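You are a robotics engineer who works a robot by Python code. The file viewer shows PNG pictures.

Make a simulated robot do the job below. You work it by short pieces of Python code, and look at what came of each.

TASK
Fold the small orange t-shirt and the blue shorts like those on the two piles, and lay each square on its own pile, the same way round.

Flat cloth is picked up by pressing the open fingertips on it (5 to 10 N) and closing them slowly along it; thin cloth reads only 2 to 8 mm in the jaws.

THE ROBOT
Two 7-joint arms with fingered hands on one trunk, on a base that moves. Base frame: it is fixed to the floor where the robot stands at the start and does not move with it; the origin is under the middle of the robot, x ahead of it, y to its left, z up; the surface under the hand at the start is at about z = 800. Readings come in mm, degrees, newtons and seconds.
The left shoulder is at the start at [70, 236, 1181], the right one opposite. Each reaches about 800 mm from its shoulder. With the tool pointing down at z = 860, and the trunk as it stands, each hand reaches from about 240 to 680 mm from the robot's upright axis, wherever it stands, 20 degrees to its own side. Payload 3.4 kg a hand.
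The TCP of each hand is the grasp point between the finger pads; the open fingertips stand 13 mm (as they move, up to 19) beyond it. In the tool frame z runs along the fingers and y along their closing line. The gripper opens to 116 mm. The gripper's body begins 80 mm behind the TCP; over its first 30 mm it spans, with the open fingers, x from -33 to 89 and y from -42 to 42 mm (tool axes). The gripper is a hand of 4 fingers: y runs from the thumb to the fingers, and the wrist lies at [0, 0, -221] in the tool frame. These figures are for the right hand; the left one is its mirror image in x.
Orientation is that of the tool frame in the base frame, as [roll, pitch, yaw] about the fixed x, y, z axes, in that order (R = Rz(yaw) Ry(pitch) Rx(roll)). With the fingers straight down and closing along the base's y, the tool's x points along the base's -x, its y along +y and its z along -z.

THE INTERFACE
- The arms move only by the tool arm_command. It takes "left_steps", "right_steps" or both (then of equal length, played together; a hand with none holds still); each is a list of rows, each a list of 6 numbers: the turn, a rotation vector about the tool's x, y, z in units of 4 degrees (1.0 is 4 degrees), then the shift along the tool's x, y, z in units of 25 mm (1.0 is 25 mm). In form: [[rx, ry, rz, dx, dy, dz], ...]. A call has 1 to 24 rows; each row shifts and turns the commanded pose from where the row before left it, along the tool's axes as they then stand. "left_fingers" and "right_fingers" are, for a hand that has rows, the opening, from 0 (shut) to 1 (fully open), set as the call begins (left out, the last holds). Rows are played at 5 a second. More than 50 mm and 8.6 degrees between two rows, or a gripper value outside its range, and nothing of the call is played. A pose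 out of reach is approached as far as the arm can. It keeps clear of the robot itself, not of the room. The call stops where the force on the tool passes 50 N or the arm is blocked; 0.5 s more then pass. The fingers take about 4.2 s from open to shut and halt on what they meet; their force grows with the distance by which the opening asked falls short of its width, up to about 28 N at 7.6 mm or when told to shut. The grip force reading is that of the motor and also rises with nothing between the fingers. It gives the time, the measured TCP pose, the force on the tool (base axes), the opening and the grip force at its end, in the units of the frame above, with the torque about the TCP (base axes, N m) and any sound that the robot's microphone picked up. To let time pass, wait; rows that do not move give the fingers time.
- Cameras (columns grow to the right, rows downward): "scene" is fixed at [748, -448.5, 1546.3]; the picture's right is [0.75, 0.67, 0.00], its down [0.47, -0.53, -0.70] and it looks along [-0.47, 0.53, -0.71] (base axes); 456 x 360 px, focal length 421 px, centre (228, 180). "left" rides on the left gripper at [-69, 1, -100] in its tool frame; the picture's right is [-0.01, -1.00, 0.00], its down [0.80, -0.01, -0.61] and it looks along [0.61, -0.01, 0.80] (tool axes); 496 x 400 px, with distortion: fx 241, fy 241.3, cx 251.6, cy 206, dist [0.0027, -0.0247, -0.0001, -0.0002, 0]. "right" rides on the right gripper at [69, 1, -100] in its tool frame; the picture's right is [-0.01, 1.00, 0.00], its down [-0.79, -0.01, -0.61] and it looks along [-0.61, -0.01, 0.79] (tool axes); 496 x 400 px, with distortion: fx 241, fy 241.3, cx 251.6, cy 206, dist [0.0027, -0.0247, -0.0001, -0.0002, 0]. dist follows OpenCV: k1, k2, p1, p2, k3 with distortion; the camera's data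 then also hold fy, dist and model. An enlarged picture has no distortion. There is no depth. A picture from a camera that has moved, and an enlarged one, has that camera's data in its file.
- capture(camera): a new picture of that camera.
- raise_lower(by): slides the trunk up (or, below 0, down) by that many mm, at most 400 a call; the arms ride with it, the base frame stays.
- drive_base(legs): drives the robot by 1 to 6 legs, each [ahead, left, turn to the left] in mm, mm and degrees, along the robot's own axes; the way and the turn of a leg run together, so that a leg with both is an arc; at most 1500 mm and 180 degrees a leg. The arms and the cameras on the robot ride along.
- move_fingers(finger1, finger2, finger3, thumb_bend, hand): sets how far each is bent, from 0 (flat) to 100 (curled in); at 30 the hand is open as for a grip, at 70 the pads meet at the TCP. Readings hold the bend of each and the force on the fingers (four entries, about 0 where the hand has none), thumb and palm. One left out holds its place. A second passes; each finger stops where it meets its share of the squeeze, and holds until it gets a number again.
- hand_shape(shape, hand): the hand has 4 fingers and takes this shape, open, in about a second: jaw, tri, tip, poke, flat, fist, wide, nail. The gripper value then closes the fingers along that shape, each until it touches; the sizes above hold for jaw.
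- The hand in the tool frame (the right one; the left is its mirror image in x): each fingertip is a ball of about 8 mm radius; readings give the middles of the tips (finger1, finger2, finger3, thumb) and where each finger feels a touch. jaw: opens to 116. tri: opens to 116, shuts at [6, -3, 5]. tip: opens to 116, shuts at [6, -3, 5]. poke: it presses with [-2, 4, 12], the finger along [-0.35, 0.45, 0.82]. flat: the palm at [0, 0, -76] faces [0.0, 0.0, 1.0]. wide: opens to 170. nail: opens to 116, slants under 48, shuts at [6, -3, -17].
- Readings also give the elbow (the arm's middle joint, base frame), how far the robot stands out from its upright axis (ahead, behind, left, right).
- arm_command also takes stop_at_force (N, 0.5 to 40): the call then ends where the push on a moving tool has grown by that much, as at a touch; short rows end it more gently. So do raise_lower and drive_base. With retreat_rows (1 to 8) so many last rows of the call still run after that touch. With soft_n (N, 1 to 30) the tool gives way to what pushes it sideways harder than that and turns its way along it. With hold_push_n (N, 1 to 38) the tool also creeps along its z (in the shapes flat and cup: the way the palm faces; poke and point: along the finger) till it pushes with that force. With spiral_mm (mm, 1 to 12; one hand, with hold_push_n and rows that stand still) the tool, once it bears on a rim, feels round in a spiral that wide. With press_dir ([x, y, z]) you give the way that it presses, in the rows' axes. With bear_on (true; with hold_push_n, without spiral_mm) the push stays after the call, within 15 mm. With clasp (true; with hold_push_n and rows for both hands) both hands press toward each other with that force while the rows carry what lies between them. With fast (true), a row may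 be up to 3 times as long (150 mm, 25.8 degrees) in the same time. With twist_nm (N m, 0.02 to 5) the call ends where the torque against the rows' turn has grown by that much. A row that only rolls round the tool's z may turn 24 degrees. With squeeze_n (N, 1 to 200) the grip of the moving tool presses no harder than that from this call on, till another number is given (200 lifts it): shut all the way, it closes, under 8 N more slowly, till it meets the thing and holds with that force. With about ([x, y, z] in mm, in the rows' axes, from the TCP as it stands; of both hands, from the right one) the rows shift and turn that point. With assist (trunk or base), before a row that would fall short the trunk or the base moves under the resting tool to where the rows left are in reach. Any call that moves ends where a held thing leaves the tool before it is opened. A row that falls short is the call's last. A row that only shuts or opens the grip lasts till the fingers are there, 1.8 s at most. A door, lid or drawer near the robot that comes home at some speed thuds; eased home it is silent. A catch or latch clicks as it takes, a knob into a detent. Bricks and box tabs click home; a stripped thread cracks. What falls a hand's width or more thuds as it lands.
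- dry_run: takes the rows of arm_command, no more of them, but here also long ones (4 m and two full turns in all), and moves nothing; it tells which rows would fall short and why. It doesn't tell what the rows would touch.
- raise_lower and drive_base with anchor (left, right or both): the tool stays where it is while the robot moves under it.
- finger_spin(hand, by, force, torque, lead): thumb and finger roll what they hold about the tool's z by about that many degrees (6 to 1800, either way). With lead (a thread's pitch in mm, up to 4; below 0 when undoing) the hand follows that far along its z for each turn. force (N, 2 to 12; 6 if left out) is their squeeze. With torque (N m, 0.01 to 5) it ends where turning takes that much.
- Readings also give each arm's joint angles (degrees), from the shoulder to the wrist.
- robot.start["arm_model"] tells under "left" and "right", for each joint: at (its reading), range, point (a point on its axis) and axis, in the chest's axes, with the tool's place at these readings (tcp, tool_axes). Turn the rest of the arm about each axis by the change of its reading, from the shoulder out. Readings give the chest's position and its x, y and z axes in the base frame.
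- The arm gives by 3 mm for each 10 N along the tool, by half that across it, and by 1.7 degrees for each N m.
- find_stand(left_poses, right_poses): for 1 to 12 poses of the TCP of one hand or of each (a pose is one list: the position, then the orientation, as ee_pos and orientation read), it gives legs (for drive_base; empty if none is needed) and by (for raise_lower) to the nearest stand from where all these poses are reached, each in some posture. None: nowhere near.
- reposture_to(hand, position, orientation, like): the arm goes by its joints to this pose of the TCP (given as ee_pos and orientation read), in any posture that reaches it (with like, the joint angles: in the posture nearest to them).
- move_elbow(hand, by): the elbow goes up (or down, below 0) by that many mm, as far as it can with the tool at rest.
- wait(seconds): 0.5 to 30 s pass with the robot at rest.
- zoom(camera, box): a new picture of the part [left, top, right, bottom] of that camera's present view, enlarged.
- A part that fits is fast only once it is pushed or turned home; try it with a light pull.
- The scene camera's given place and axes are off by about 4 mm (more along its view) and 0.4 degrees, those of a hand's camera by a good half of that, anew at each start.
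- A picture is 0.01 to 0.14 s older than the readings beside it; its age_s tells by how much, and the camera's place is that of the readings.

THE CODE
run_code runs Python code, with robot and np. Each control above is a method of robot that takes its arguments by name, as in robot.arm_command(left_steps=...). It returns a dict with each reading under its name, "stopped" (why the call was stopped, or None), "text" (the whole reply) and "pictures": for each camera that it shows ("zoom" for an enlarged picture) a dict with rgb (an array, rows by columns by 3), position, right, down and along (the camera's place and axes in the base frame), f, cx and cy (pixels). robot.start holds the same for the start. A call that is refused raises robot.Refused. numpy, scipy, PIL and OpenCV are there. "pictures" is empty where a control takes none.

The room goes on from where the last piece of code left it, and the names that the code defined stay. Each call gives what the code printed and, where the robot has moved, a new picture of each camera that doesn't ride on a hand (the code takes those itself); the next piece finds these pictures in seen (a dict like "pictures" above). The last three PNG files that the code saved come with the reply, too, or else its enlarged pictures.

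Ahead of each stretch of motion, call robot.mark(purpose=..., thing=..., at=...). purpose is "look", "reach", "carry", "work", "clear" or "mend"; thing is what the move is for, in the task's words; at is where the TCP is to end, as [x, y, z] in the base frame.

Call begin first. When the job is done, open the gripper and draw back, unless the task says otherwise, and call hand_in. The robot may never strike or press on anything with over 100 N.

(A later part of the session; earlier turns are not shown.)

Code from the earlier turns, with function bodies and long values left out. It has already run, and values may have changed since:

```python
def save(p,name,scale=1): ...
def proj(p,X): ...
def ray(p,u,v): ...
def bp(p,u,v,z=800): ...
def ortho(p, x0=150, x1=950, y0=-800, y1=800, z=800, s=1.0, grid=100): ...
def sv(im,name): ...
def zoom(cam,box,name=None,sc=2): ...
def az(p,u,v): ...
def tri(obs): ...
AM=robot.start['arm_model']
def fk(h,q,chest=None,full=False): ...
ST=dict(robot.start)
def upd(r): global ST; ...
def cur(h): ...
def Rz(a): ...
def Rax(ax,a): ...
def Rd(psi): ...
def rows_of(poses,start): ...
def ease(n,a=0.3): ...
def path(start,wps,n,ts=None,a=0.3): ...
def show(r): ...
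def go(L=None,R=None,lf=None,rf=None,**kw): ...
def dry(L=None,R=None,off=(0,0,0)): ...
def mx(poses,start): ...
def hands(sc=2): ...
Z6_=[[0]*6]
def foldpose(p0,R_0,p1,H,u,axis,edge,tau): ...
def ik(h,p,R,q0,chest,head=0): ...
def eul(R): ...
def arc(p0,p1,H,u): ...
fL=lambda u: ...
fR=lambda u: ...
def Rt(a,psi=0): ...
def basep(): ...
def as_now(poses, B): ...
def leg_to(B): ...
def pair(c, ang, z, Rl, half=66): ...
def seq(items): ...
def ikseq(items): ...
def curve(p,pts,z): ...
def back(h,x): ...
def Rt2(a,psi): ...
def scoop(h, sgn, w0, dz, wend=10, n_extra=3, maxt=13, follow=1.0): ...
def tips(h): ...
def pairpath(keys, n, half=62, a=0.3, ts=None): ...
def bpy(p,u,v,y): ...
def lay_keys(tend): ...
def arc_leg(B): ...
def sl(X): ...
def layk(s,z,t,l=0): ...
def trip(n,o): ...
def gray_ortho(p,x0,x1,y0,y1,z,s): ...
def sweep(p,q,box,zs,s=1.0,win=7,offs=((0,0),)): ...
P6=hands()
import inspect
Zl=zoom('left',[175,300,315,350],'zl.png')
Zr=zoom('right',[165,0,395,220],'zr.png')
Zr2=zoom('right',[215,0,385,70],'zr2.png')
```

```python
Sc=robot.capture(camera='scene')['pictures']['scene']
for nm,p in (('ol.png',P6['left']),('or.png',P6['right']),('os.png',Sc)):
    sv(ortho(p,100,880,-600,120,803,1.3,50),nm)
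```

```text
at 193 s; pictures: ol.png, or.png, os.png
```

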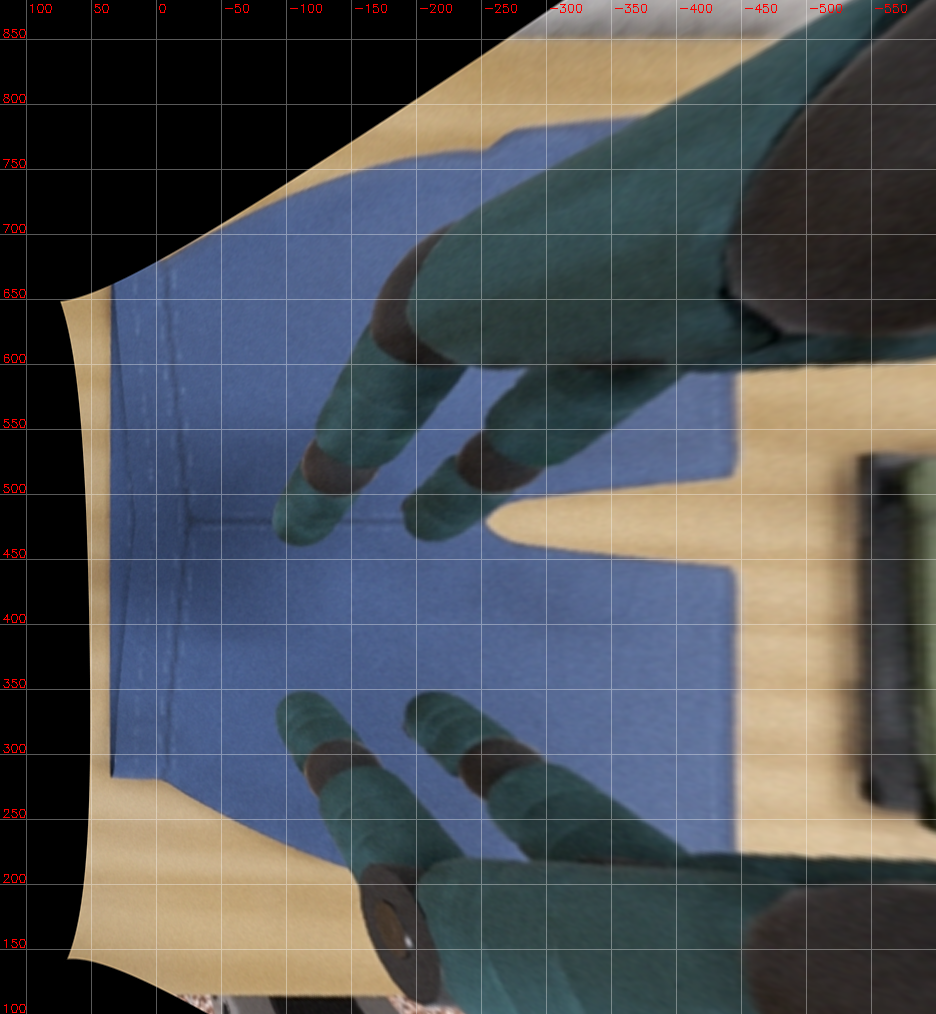

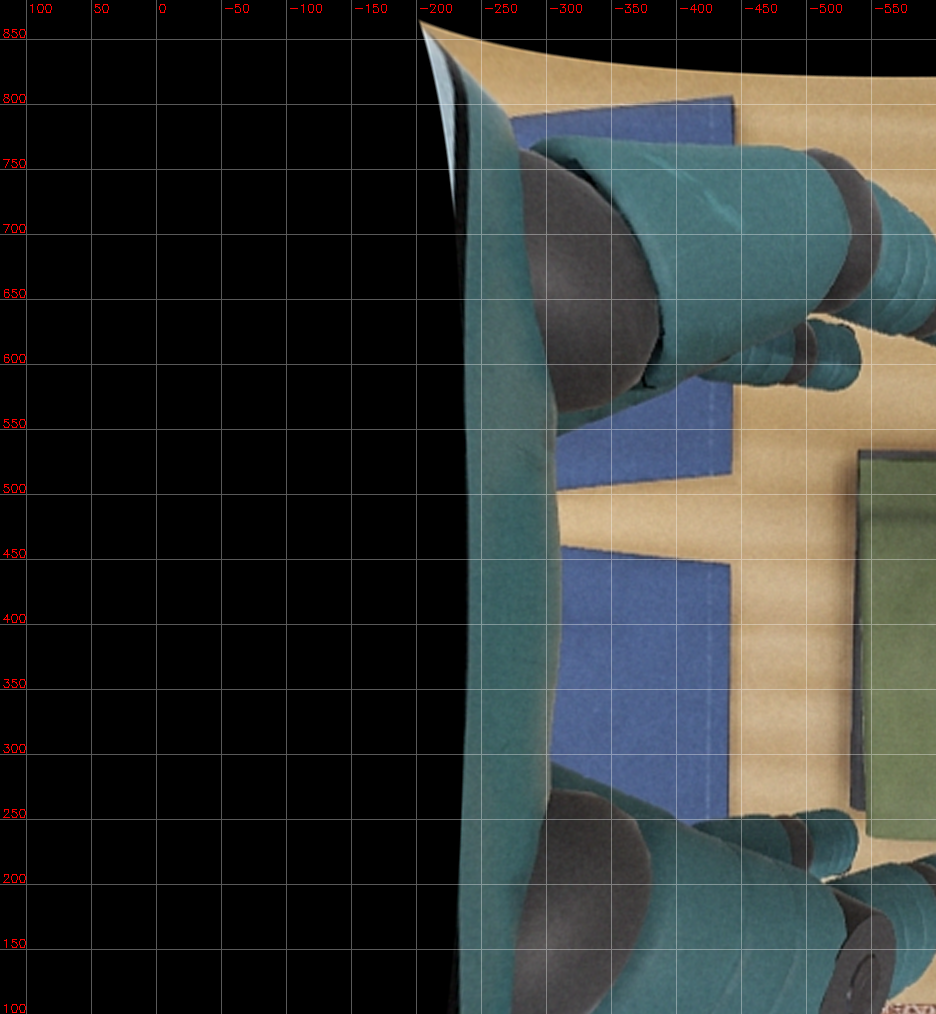

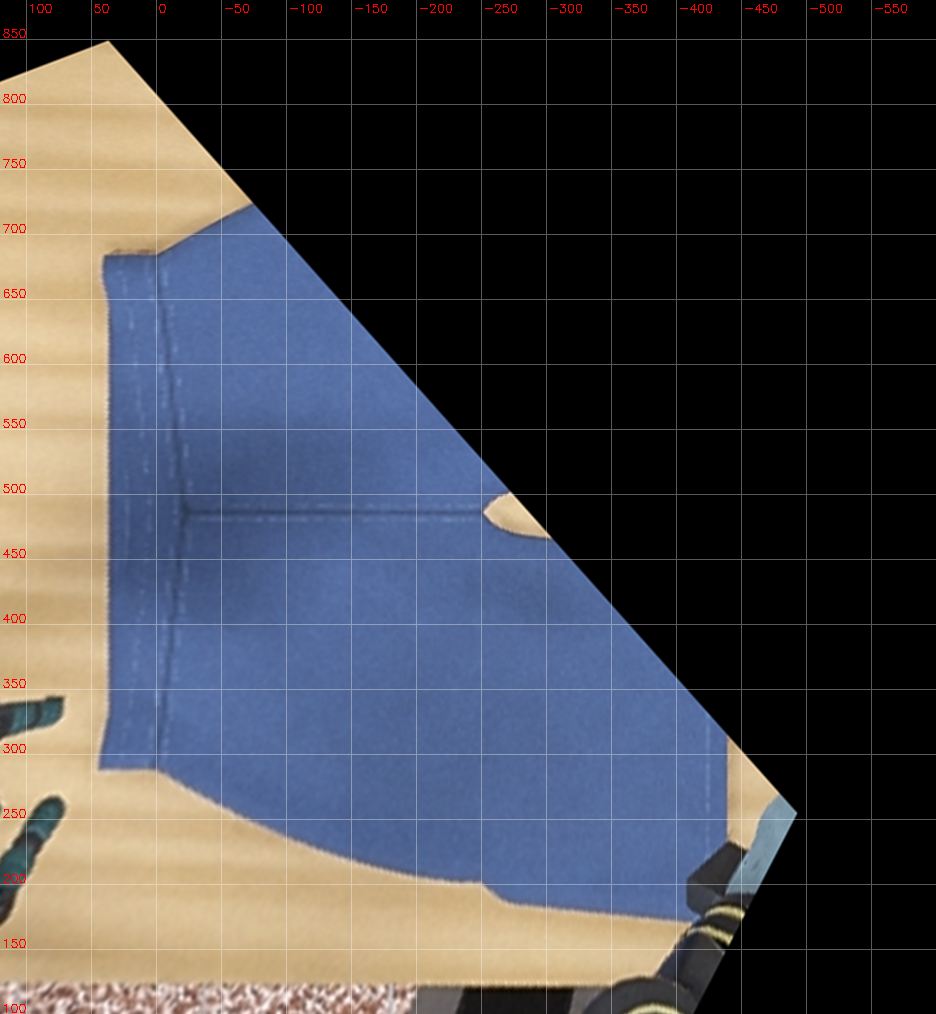

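```python
import linecache
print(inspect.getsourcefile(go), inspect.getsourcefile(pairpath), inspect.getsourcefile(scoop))
ks=[k for k in linecache.cache if k.startswith(inspect.getsourcefile(go)[:5])]
print(len(ks),ks[:80])
```

```text
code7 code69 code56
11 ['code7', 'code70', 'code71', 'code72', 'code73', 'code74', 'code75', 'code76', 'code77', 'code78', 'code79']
at 193 s; pictures: none, as the robot has not moved
```

```python
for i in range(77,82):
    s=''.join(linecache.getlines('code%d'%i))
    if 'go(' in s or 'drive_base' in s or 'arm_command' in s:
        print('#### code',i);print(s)
save(Sc,'scene2.png',2)
zc=zoom('left',[0,60,130,260],'zc.png')
print({k:v for k,v in ST.items() if 'trunk' in k or 'stands' in k or 'chest' in k})
print(AM['left']['range'],AM['right']['range'])
```

```text
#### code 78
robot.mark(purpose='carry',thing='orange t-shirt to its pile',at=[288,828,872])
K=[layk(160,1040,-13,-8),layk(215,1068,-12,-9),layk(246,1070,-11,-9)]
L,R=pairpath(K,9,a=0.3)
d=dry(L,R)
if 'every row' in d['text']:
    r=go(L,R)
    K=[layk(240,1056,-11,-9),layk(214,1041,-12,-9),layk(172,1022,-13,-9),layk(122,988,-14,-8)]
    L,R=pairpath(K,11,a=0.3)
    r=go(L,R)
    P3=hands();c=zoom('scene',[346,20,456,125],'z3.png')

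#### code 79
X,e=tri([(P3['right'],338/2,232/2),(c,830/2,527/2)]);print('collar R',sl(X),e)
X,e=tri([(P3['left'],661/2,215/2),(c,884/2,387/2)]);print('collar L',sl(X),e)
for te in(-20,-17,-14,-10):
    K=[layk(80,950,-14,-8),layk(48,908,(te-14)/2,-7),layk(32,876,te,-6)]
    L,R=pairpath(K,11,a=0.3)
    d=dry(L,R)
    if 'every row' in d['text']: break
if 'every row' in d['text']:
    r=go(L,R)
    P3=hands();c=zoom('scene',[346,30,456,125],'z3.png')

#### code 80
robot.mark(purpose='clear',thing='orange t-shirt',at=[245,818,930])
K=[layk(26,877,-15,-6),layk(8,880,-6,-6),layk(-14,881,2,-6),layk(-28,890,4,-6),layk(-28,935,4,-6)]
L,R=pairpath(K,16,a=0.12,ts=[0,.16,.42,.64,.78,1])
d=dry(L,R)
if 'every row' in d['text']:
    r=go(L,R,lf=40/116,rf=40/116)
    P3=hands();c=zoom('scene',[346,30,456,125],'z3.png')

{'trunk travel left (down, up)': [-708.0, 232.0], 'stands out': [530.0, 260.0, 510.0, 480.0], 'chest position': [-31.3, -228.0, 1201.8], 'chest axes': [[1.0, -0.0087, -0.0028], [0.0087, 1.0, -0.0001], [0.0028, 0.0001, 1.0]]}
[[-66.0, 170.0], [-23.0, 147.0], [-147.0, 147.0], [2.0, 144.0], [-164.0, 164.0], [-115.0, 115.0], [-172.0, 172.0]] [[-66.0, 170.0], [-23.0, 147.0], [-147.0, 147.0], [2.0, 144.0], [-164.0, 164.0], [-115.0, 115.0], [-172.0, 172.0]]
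at 193 s; pictures: scene2.png, zc.png
```

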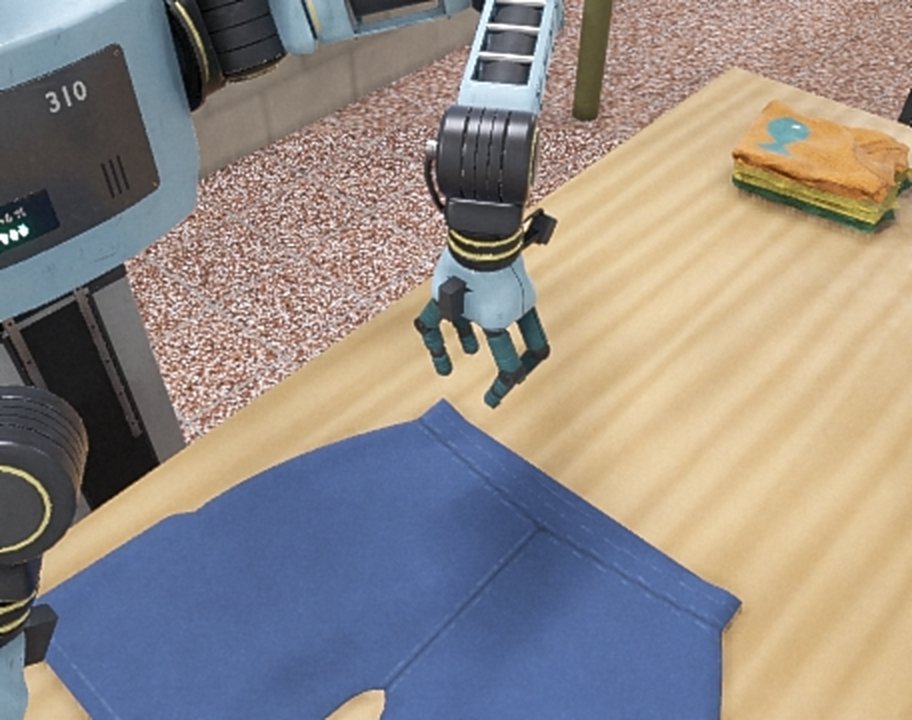

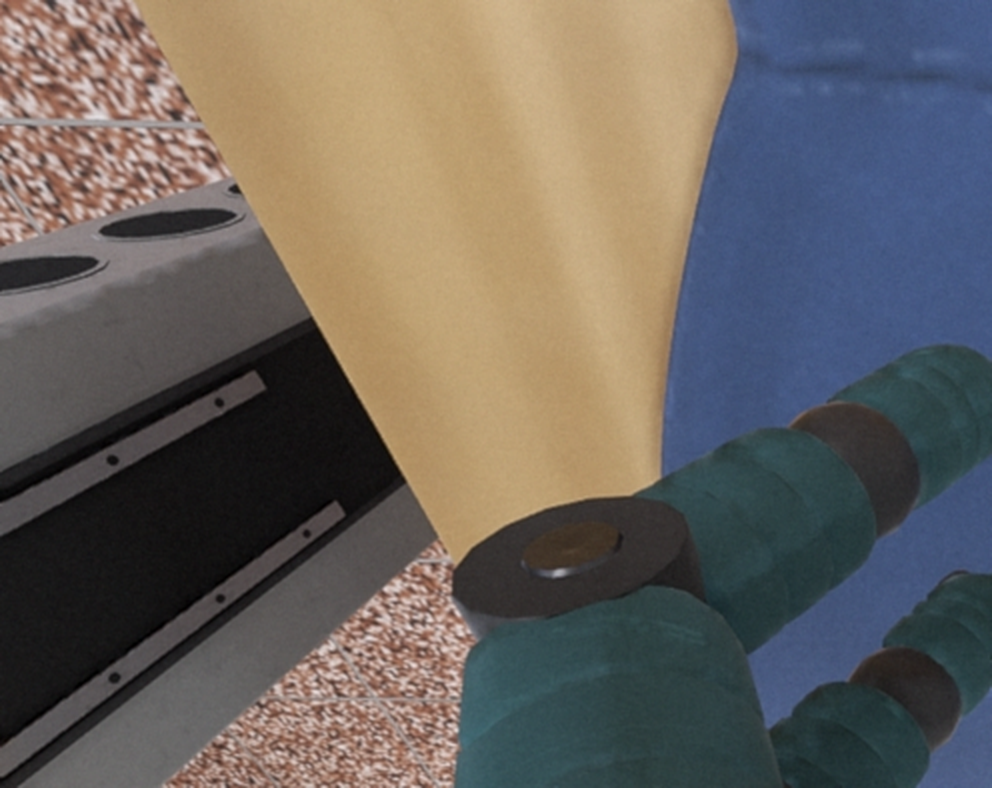

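```python
for u,v in [(125,268),(185,438)]:
    d=ray(Sc,u/2,v/2);o=np.array(Sc['position']);print(o+d*(-86+8-o[0])/d[0])
CX=481.
gL=np.array([660,6.]);gR=np.array([778,-408.])
rL=gL[0]-11-CX;rR=gR[0]-11-CX
def fpose(s,h,psiR=90,t=0,hl=None):
    return (np.array([CX-s*rL,gL[1],815+(h if hl is None else hl)*rL]),Rt2(t,90)),(np.array([CX-s*rR,gR[1],815+h*rR]),Rt2(t,psiR))
print(Rt2(10,90).apply([0,0,100]))
def ride(B,l0,r0,l1,r1):
    # base pose that takes the hands (in plan) from l0,r0 to l1,r1
    a=np.degrees(np.arctan2(*(l1-r1)[[1,0]])-np.arctan2(*(l0-r0)[[1,0]]))
    c0=(l0+r0)/2;c1=(l1+r1)/2;p=Rz(a).apply([B[0]-c0[0],B[1]-c0[1],0])
    return (c1[0]+p[0],c1[1]+p[1],B[2]+a,B[3])
for B1 in[(112,-270,13,1160),(115,-300,12,1150),(118,-240,12,1140)]:
    m1=fpose(-.6,.6,98);m2=fpose(.45,.6,81)
    B2=ride(B1,m1[0][0],m1[1][0],m2[0][0],m2[1][0]);print(B1,np.round(B2))
    it=[(B1,((np.r_[gL,850],Rd(90)),(np.r_[gR,850],Rd(95)))),(B1,((np.r_[gL,813],Rd(90)),(np.r_[gR,813],Rd(95)))),(B1,m1),(B2,m2),(B2,fpose(.75,.3,84,-4)),(B2,fpose(1,.07,85,-8)),(B2,fpose(1.16,.03,85,8))]
    L,R=seq(it);dry(L,R);ikseq(it)
```

```text
[ -78.  -121.7  904.2]
[ -78.  -122.6  584.2]
[-17.4   0.  -98.5]
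(112, -270, 13, 1160) [-124. -119.   -4. 1160.]
every row is in reach
   left [  88.4   17.  -107.3   52.3  -80.    75.    21.2] 0.0 0.0
   left [  84.2   14.8 -108.1   48.   -80.7   71.8   19.6] 0.0 0.0
   left [  99.2   35.7 -107.    87.   -81.6   79.    36.4] 0.0 0.0
   left [  99.7   35.4 -107.6   86.9  -81.2   78.6   53.5] 0.0 0.0
   left [  97.2   41.7 -111.8  104.   -92.5   70.5   66.2] 0.0 0.0
   left [  94.    44.9 -115.9  115.3 -105.9   66.1   78.5] 0.0 0.0
   left [  90.4   42.5 -112.3  106.6  -88.3   71.8   66.5] 0.0 0.0
   right [  86.    26.3 -104.    41.9  -80.6   77.    23. ] 0.0 0.0
   right [  81.6   23.2 -104.    36.1  -80.5   73.7   20.5] 0.0 0.0
   right [103.3  52.7 -99.1  95.4 -81.8  91.   47.1] 0.0 0.0
   right [103.3  52.5 -99.1  95.4 -81.8  90.9  47.3] 0.0 0.0
   right [  97.    68.9 -105.1  122.2  -95.7   79.3   55.7] 0.0 0.0
   right [  88.7   80.  -113.2  137.5 -116.1   70.3   63.5] 0.0 0.0
   right [  87.9   77.5 -113.6  133.1 -101.3   76.2   57.6] 0.0 0.0
(115, -300, 12, 1150) [-130. -149.   -5. 1150.]
every row is in reach
   left [  89.9   22.9 -107.6   55.6  -79.8   75.6   19.4] 0.0 0.0
   left [  85.8   21.  -108.3   51.9  -80.5   72.1   18. ] 0.0 0.0
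   left [ 100.6   41.4 -107.    88.4  -81.6   80.3   33.1] 0.0 0.0
   left [ 101.    41.1 -107.7   88.4  -81.2   80.    50.2] 0.0 0.0
   left [  98.5   48.4 -111.7  105.8  -92.2   71.9   62.2] 0.0 0.0
   left [  95.2   52.6 -115.6  117.6 -105.5   67.    73.6] 0.0 0.0
   left [  92.1   49.4 -112.7  108.8  -87.9   73.1   62.6] 0.0 0.0
   right [  86.4   20.2 -103.2   38.2  -80.7   78.6   24.5] 0.0 0.0
   right [  82.    17.  -103.3   32.1  -80.8   75.4   21.8] 0.0 0.0
   right [104.   46.1 -98.6  92.7 -80.3  91.2  49.9] 0.0 0.0
   right [104.   46.  -98.6  92.7 -80.2  91.2  50.1] 0.0 0.0
   right [  98.1   61.5 -104.4  120.6  -93.8   79.9   60.2] 0.0 0.0
   right [  90.3   71.5 -112.2  137.  -114.1   72.3   69.8] 0.0 0.0
   right [  89.    69.6 -112.3  132.7  -98.9   76.9   63.6] 0.0 0.0
(118, -240, 12, 1140) [-110.  -92.   -5. 1140.]
every row is in reach
   left [  91.3   18.6 -107.2   59.7  -80.1   76.2   27.7] 0.0 0.0
   left [  87.4   16.9 -108.3   56.6  -81.2   72.8   26.7] 0.0 0.0
   left [ 101.7   35.1 -106.2   90.8  -80.3   80.6   41.5] 0.0 0.0
   left [ 102.3   34.7 -106.9   90.7  -79.8   80.2   58.6] 0.0 0.0
   left [  99.9   40.3 -111.2  107.5  -90.9   72.4   71.6] 0.0 0.0
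   left [  96.8   42.6 -115.3  118.8 -104.    68.4   84.2] 0.0 0.0
   left [  92.9   41.  -111.7  110.5  -86.8   72.9   72.4] 0.0 0.0
   right [  88.9   31.  -104.6   47.6  -80.4   78.3   22.7] 0.0 0.0
   right [  84.7   28.9 -104.9   43.7  -80.5   74.8   21.1] 0.0 0.0
   right [106.1  55.9 -99.   96.5 -80.6  93.5  44.1] 0.0 0.0
   right [106.1  55.8 -99.   96.5 -80.5  93.5  44.3] 0.0 0.0
   right [ 100.3   73.9 -104.7  123.9  -93.4   82.    51. ] 0.0 0.0
   right [  92.3   87.6 -112.7  139.9 -112.6   72.5   55.9] 0.0 0.0
   right [  91.6   84.6 -113.4  135.6  -99.4   79.8   51.6] 0.0 0.0
at 193 s; pictures: scene
```

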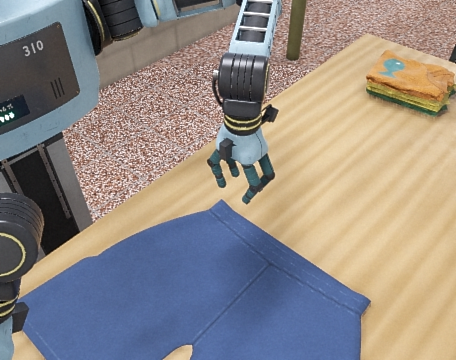

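```python
robot.mark(purpose='reach',thing='blue shorts: far side',at=[778,-408,815])
r=show(robot.raise_lower(by=-55))
B1=(116,-285,13)
r=show(robot.drive_base(legs=[arc_leg(B1)]))
L=path(cur('left'),[((630,4,895),Rd(92)),((*gL,850),Rd(90))],13);R=path(cur('right'),[((735,-430,915),Rt2(0,97)),((*gR,850),Rd(95))],13)
print(mx(L,cur('left')),mx(R,cur('right')))
d=dry(L+[((*gL,812),Rd(90))],R+[((*gR,812),Rd(95))])
if 'every row' in d['text']:
    r=go(L,R,lf=32/116,rf=32/116)
    P3=hands()
    sv(np.hstack([ortho(P3['left'],590,750,-80,80,z=804,s=3,grid=20),ortho(P3['right'],700,860,-490,-330,z=802,s=3,grid=20)]),'z1.png')
```

```text
t 194.1 stopped None base [-28.7, -229.2, -0.4] chest [-31.4, -228.0, 1146.1]
  left [402.1, -35.9, 945.3] [179.9, -0.1, -89.4] F [-0.5, -0.3, 0.3] w 40.3 gf 0.1 q [109.7, 52.9, -108.6, 113.6, -80.3, 82.8, 59.2]
  right [421.1, -544.4, 994.2] [-180.0, -37.0, -90.0] F [0.1, 0.0, 2.6] w 115.4 gf 0.0 q [117.7, 44.6, -118.3, 107.3, -94.7, 107.5, 54.6]
t 196.3 stopped None base [106.5, -286.7, 13.5] chest [112.3, -285.1, 1146.4]
  left [487.0, 6.1, 944.3] [179.9, -0.1, -75.5] F [0.0, -0.4, 0.1] w 40.3 gf 0.1 q [109.6, 52.9, -108.7, 113.5, -80.4, 82.6, 59.2]
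  right [627.8, -483.2, 994.1] [-179.9, -37.0, -76.0] F [-0.3, -0.1, 2.6] w 115.4 gf 0.0 q [117.6, 44.6, -118.4, 107.3, -94.7, 107.5, 54.6]
(np.float64(1.6), np.float64(21.2)) (np.float64(5.1), np.float64(26.5))
every row is in reach
t 199.9 stopped None base [106.6, -286.7, 13.6] chest [114.3, -285.2, 1146.3]
  left [660.8, 6.3, 849.5] [-179.9, 0.1, -90.0] F [0.2, -0.1, 0.4] w 31.4 gf 0.1 q [89.9, 18.9, -106.3, 54.0, -80.5, 76.5, 20.7]
  right [779.4, -408.1, 848.8] [179.8, -0.1, -85.0] F [-0.4, 0.3, -0.2] w 32.5 gf 0.0 q [88.7, 26.7, -106.0, 44.8, -79.0, 77.5, 25.5]
   > left joints allow a turn about the tool's z of: [190.0, -150.0]
   > right joints allow a turn about the tool's z of: [150.0, -190.0]
at 200 s; pictures: scene, left.png, right.png, z1.png
```

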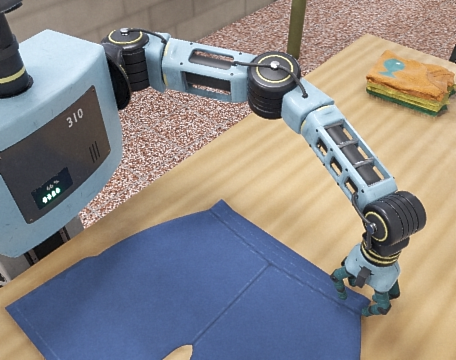

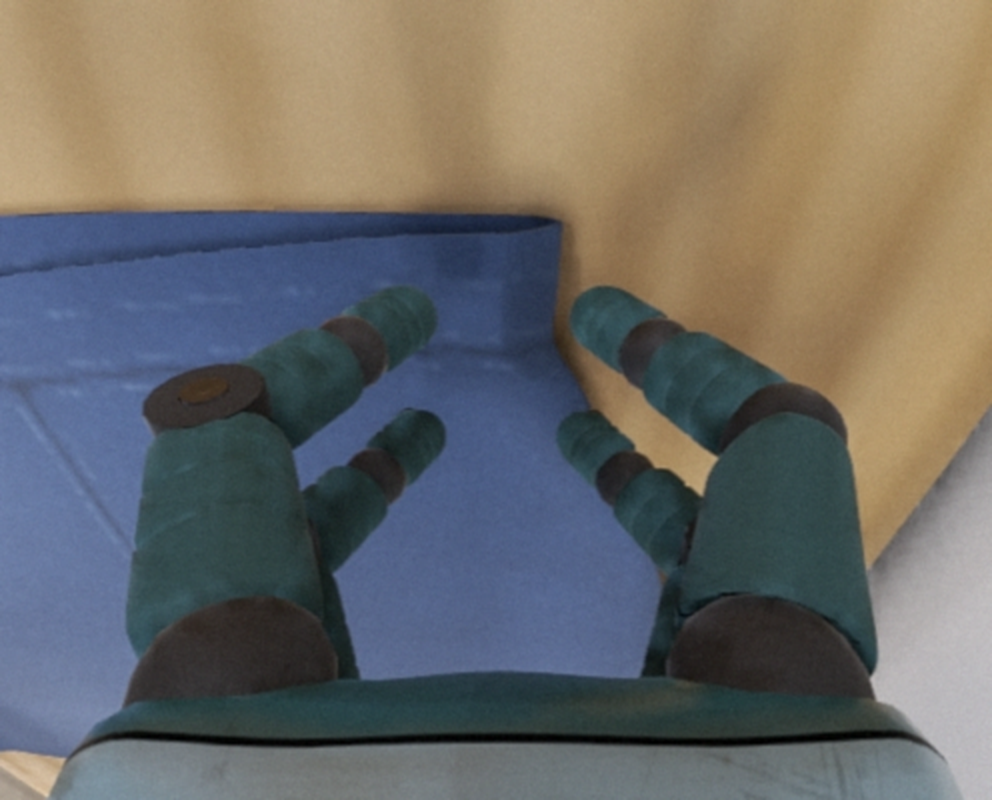

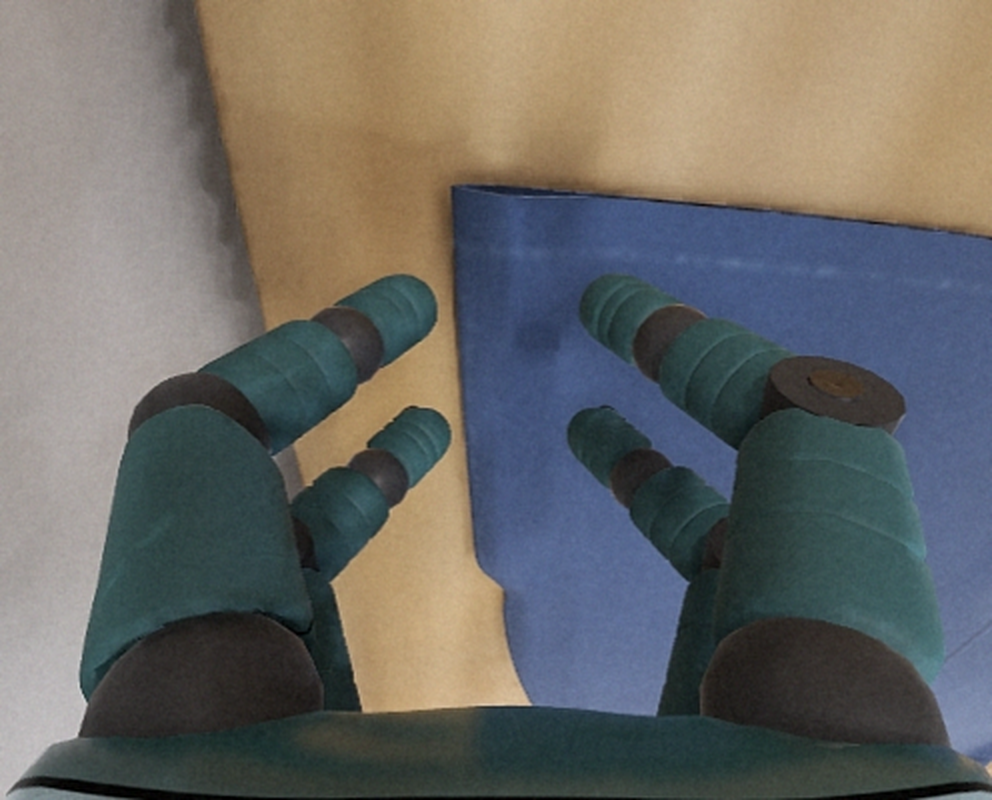

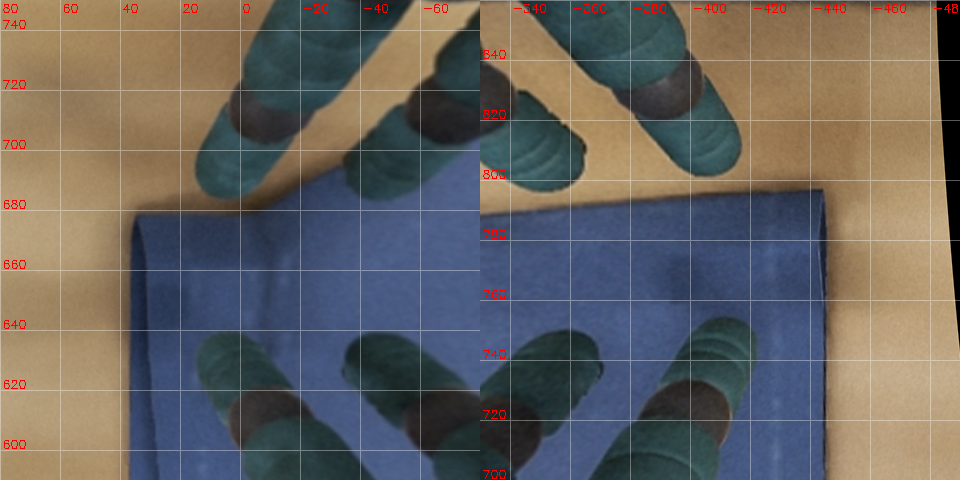

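```python
print('near hem corner (scene)',bp(seen['scene'],5,310.5,803), 'near waist',bp(seen['scene'],221.5,200,808))
gL=np.array([661,6.]);gR=np.array([773.5,-409.])
L=path(cur('left'),[((*gL,818),Rd(90))],4);R=path(cur('right'),[((*gR,818),Rd(95))],4)
r=go(L,R)
r=show(robot.arm_command(left_steps=Z6_*3,right_steps=Z6_*3,hold_push_n=7))
print(tips('left'));print(tips('right'))
if r['left_wrist_force'][2]>4 and r['right_wrist_force'][2]>4:
    robot.mark(purpose='work',thing='blue shorts: pinch far side',at=[760,-410,815])
    rows=[[0,0,0,0,2.3/25,0]]*6+Z6_*2
    r=show(robot.arm_command(left_steps=rows,right_steps=rows,left_fingers=0,right_fingers=0,hold_push_n=7))
    print(tips('left'));print(tips('right'))
P3=hands()
```

```text
near hem corner (scene) [ 173.1 -441.3  803. ] near waist [293.   38.6 808. ]
t 201.9 stopped None base [106.6, -286.7, 13.5] chest [114.2, -285.2, 1146.3]
  left [661.4, 6.7, 818.1] [-179.9, 0.1, -90.0] F [-0.3, 0.1, 0.5] w 31.4 gf 0.1 q [86.4, 17.2, -106.9, 50.7, -81.3, 73.8, 19.3]
  right [772.6, -409.0, 819.3] [-179.9, 0.2, -85.0] F [0.3, 0.7, -0.1] w 32.5 gf 0.0 q [86.0, 27.8, -106.4, 46.9, -79.9, 73.9, 26.7]
   > left joints allow a turn about the tool's z of: [190.0, -150.0]
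   > right joints allow a turn about the tool's z of: [150.0, -190.0]
t 203.1 stopped None base [106.6, -286.7, 13.5] chest [112.1, -285.6, 1146.5]
  left [660.6, 6.3, 815.0] [179.9, 0.1, -89.8] F [0.2, -0.6, 7.4] w 31.5 gf 0.1 q [85.8, 16.5, -106.8, 49.2, -81.2, 73.7, 18.8]
  right [772.2, -409.2, 815.3] [180.0, 0.1, -85.1] F [-0.9, 0.7, 7.0] w 32.6 gf 0.1 q [85.1, 26.7, -106.3, 44.7, -79.7, 73.8, 25.8]
   > left joints allow a turn about the tool's z of: [190.0, -150.0]
   > right joints allow a turn about the tool's z of: [150.0, -190.0]
[[637.3  25.2 810.8]
 [638.1 -12.5 810.6]
 [684.9 -12.9 809.7]
 [684.9  25.1 808.9]]
[[ 750.  -430.   811.4]
 [ 746.4 -391.7  811.4]
 [ 794.7 -387.9  811.4]
 [ 797.7 -425.9  811.3]]
t 205.4 stopped None base [106.6, -286.7, 13.5] chest [112.0, -285.4, 1146.3]
  left [646.6, 6.1, 816.3] [-179.9, 0.0, -89.9] F [0.7, -0.3, 6.4] w 0.0 gf 28.3 q [87.0, 20.7, -107.4, 57.3, -82.3, 72.8, 22.6]
  right [758.6, -409.7, 815.3] [-179.7, 0.2, -85.0] F [0.1, 1.2, 7.5] w 0.0 gf 28.1 q [86.4, 30.9, -107.1, 53.5, -81.1, 72.6, 30.2]
   > left joints allow a turn about the tool's z of: [190.0, -150.0]
   > right joints allow a turn about the tool's z of: [140.0, -200.0]
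[[634.7  25.4 811.2]
 [636.5 -13.  811.4]
 [653.5 -12.9 810.7]
 [653.2  25.3 811.5]]
[[ 745.1 -430.   811.3]
 [ 742.9 -391.7  810.9]
 [ 759.9 -391.3  810.8]
 [ 762.2 -428.1  810.6]]
at 205 s; pictures: scene, left.png, right.png
```

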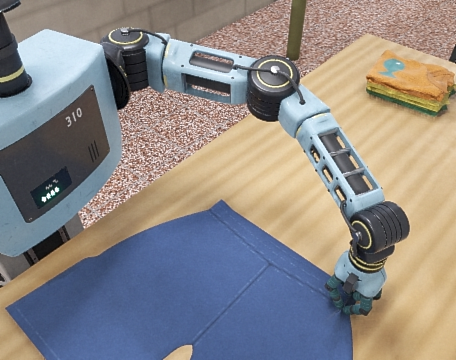

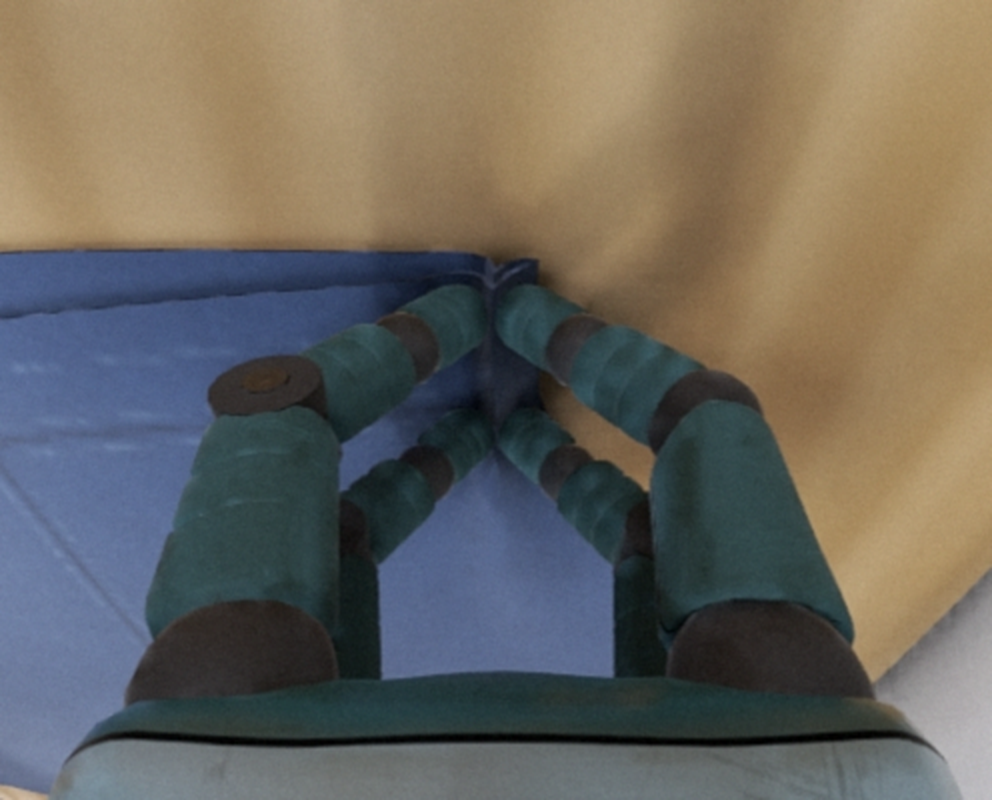

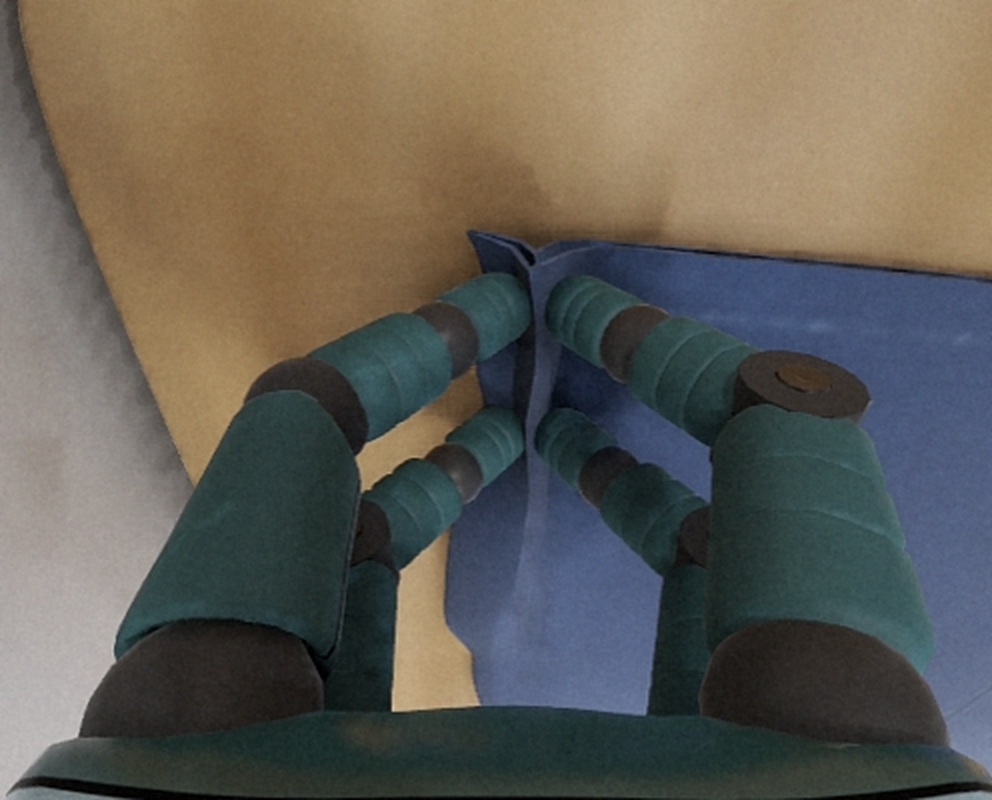

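```python
CX=480.5;pL0=cur('left')[0];pR0=cur('right')[0]
rL=164.;rR=272.;oL=2.;oR=6.
def fpose(s,h,psiL=90,psiR=90,t=0,dz=0):
    return (np.array([CX-s*rL+oL,pL0[1],815+h*rL+dz]),Rt2(t,psiL)),(np.array([CX-s*rR+oR,pR0[1],815+h*rR+dz]),Rt2(t,psiR))
robot.mark(purpose='work',thing='blue shorts: fold far leg onto near leg',at=[214,-410,834])
k1=fpose(-.86,.25,93,96);k2=fpose(-.6,.6,98,98)
L=path(cur('left'),[k1[0],k2[0]],13,ts=[0,.4,1]);R=path(cur('right'),[k1[1],k2[1]],13,ts=[0,.4,1])
d=dry(L,R)
if 'every row' in d['text']:
    r=go(L,R)
    P3=hands();c=zoom('scene',[100,150,400,360],'z3.png')
```

```text
every row is in reach
t 208.6 stopped None base [106.6, -286.7, 13.6] chest [113.6, -285.3, 1146.3]
  left [581.6, 6.7, 910.6] [-179.9, -0.2, -82.3] F [0.0, -1.0, -0.6] w 0.0 gf 28.0 q [99.8, 37.5, -105.7, 87.4, -81.8, 80.4, 42.4]
  right [650.0, -410.1, 974.9] [179.9, 0.1, -82.2] F [-0.6, 1.0, -0.7] w 0.0 gf 28.2 q [106.6, 52.3, -102.3, 96.9, -79.9, 89.6, 49.3]
   > left joints allow a turn about the tool's z of: [210.0, -130.0]
   > right joints allow a turn about the tool's z of: [120.0, -220.0]
at 209 s; pictures: scene, left.png, right.png, z3.png
```

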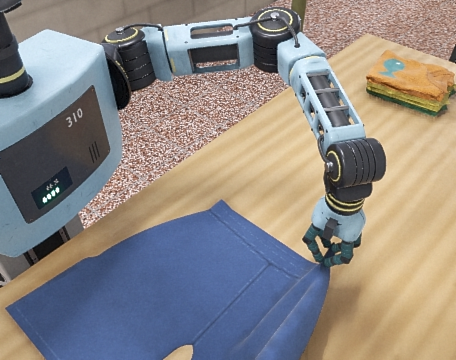

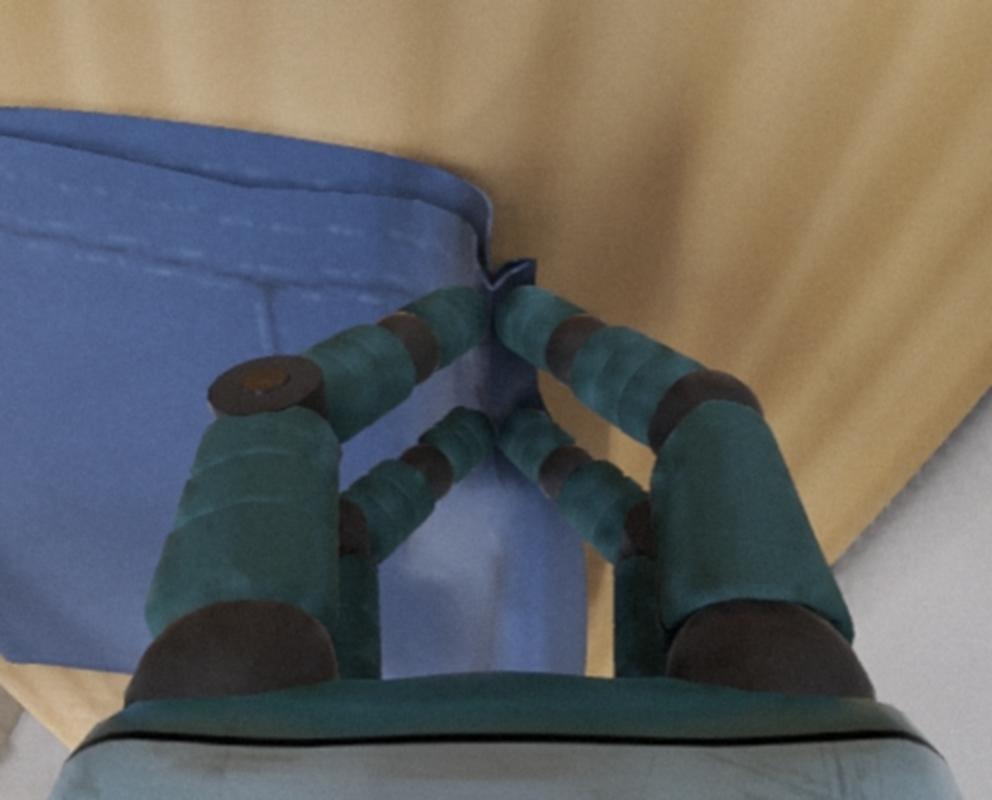

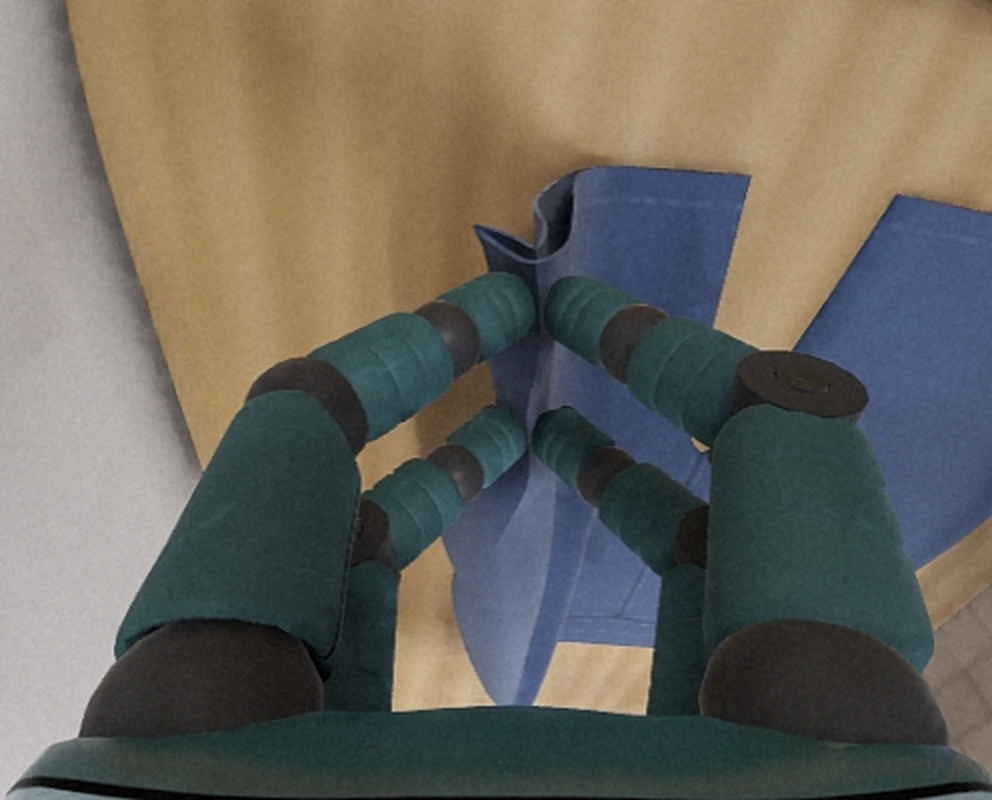

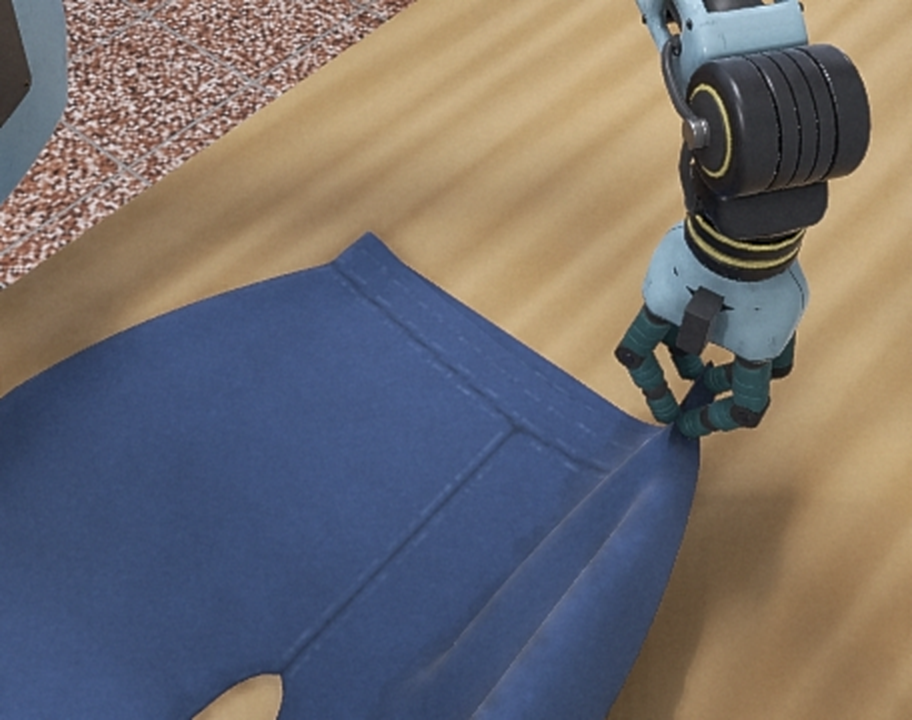

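```python
def aty(p,u,v,y):
    d=ray(p,u,v);o=np.asarray(p['position']);return o+d*(y-o[1])/d[1]
zr=zoom('right',[200,230,310,360],'zr.png');zl=zoom('left',[190,200,320,345],'zl.png')
print('notch',aty(P3['right'],455/2,572/2,-252),aty(P3['right'],455/2,572/2,-265))
print(cur('left')[0],cur('right')[0])
```

```text
notch [ 656.1 -252.   922.2] [ 656.2 -265.   931. ]
[581.6   6.7 910.6] [ 650.  -410.1  974.9]
at 209 s; pictures: zr.png, zl.png
```

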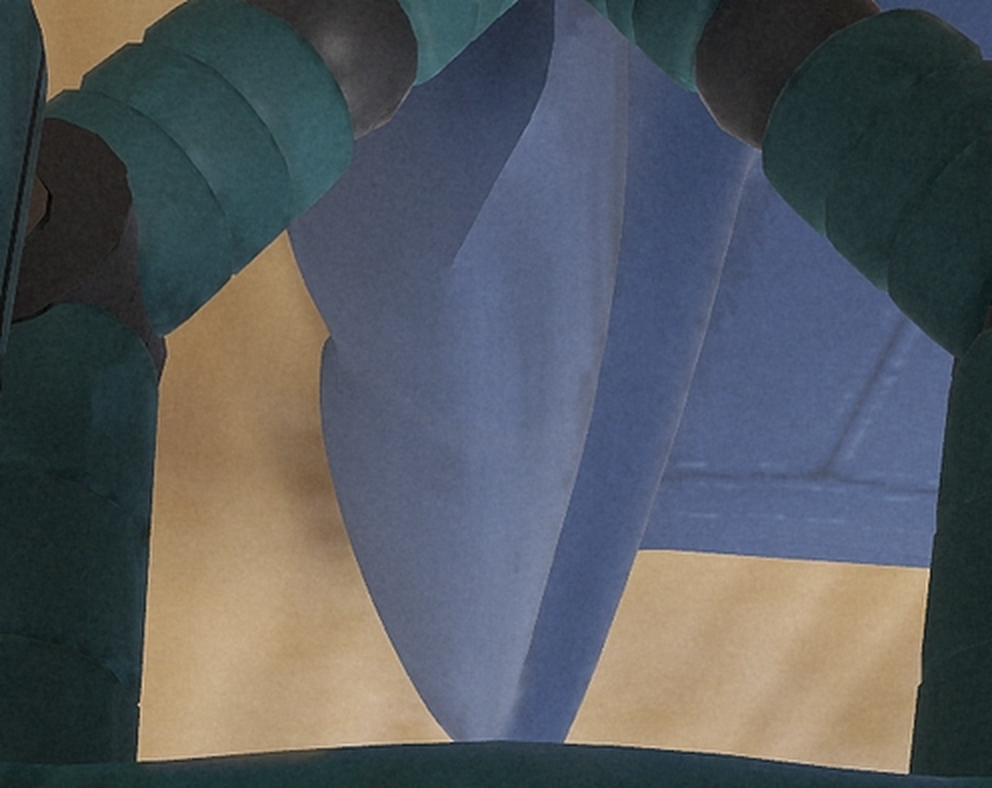

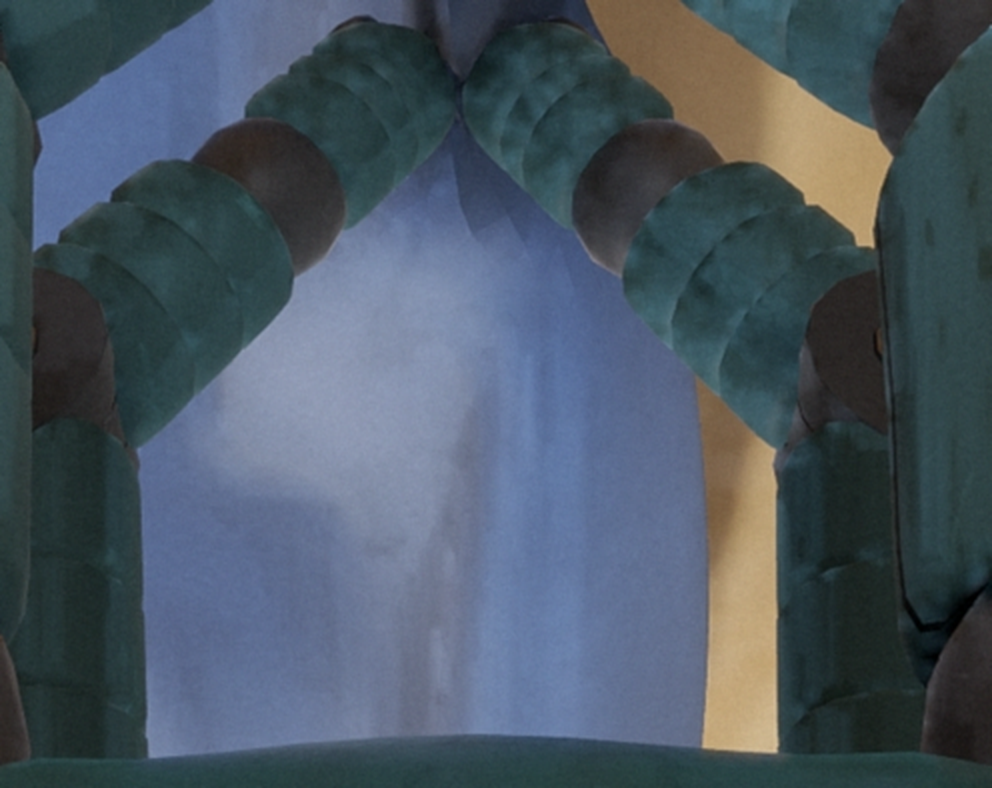

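```python
m2=fpose(.43,.6)
B2=ride(basep(),cur('left')[0],cur('right')[0],m2[0][0],m2[1][0]);print(np.round(B2,1),arc_leg(B2))
r=show(robot.drive_base(legs=[arc_leg(B2)]))
P3=hands();c=zoom('scene',[100,150,400,360],'z3.png')
```

```text
[-123.  -150.8   -1.5 1146.3] [-214.64707441253938, 159.7233887133221, -15.147496591608217]
t 211.2 stopped None base [-119.8, -143.7, -1.8] chest [-114.7, -142.3, 1146.4]
  left [413.6, 16.8, 911.2] [179.8, 0.0, -97.2] F [-0.1, -1.2, 0.0] w 0.0 gf 27.9 q [99.8, 37.3, -105.7, 87.1, -81.6, 80.8, 42.6]
  right [370.1, -403.6, 975.5] [180.0, 0.1, -97.4] F [0.5, 1.4, -1.1] w 0.0 gf 28.5 q [106.6, 52.3, -102.3, 97.0, -79.9, 89.6, 49.2]
at 212 s; pictures: scene, left.png, right.png, z3.png
```

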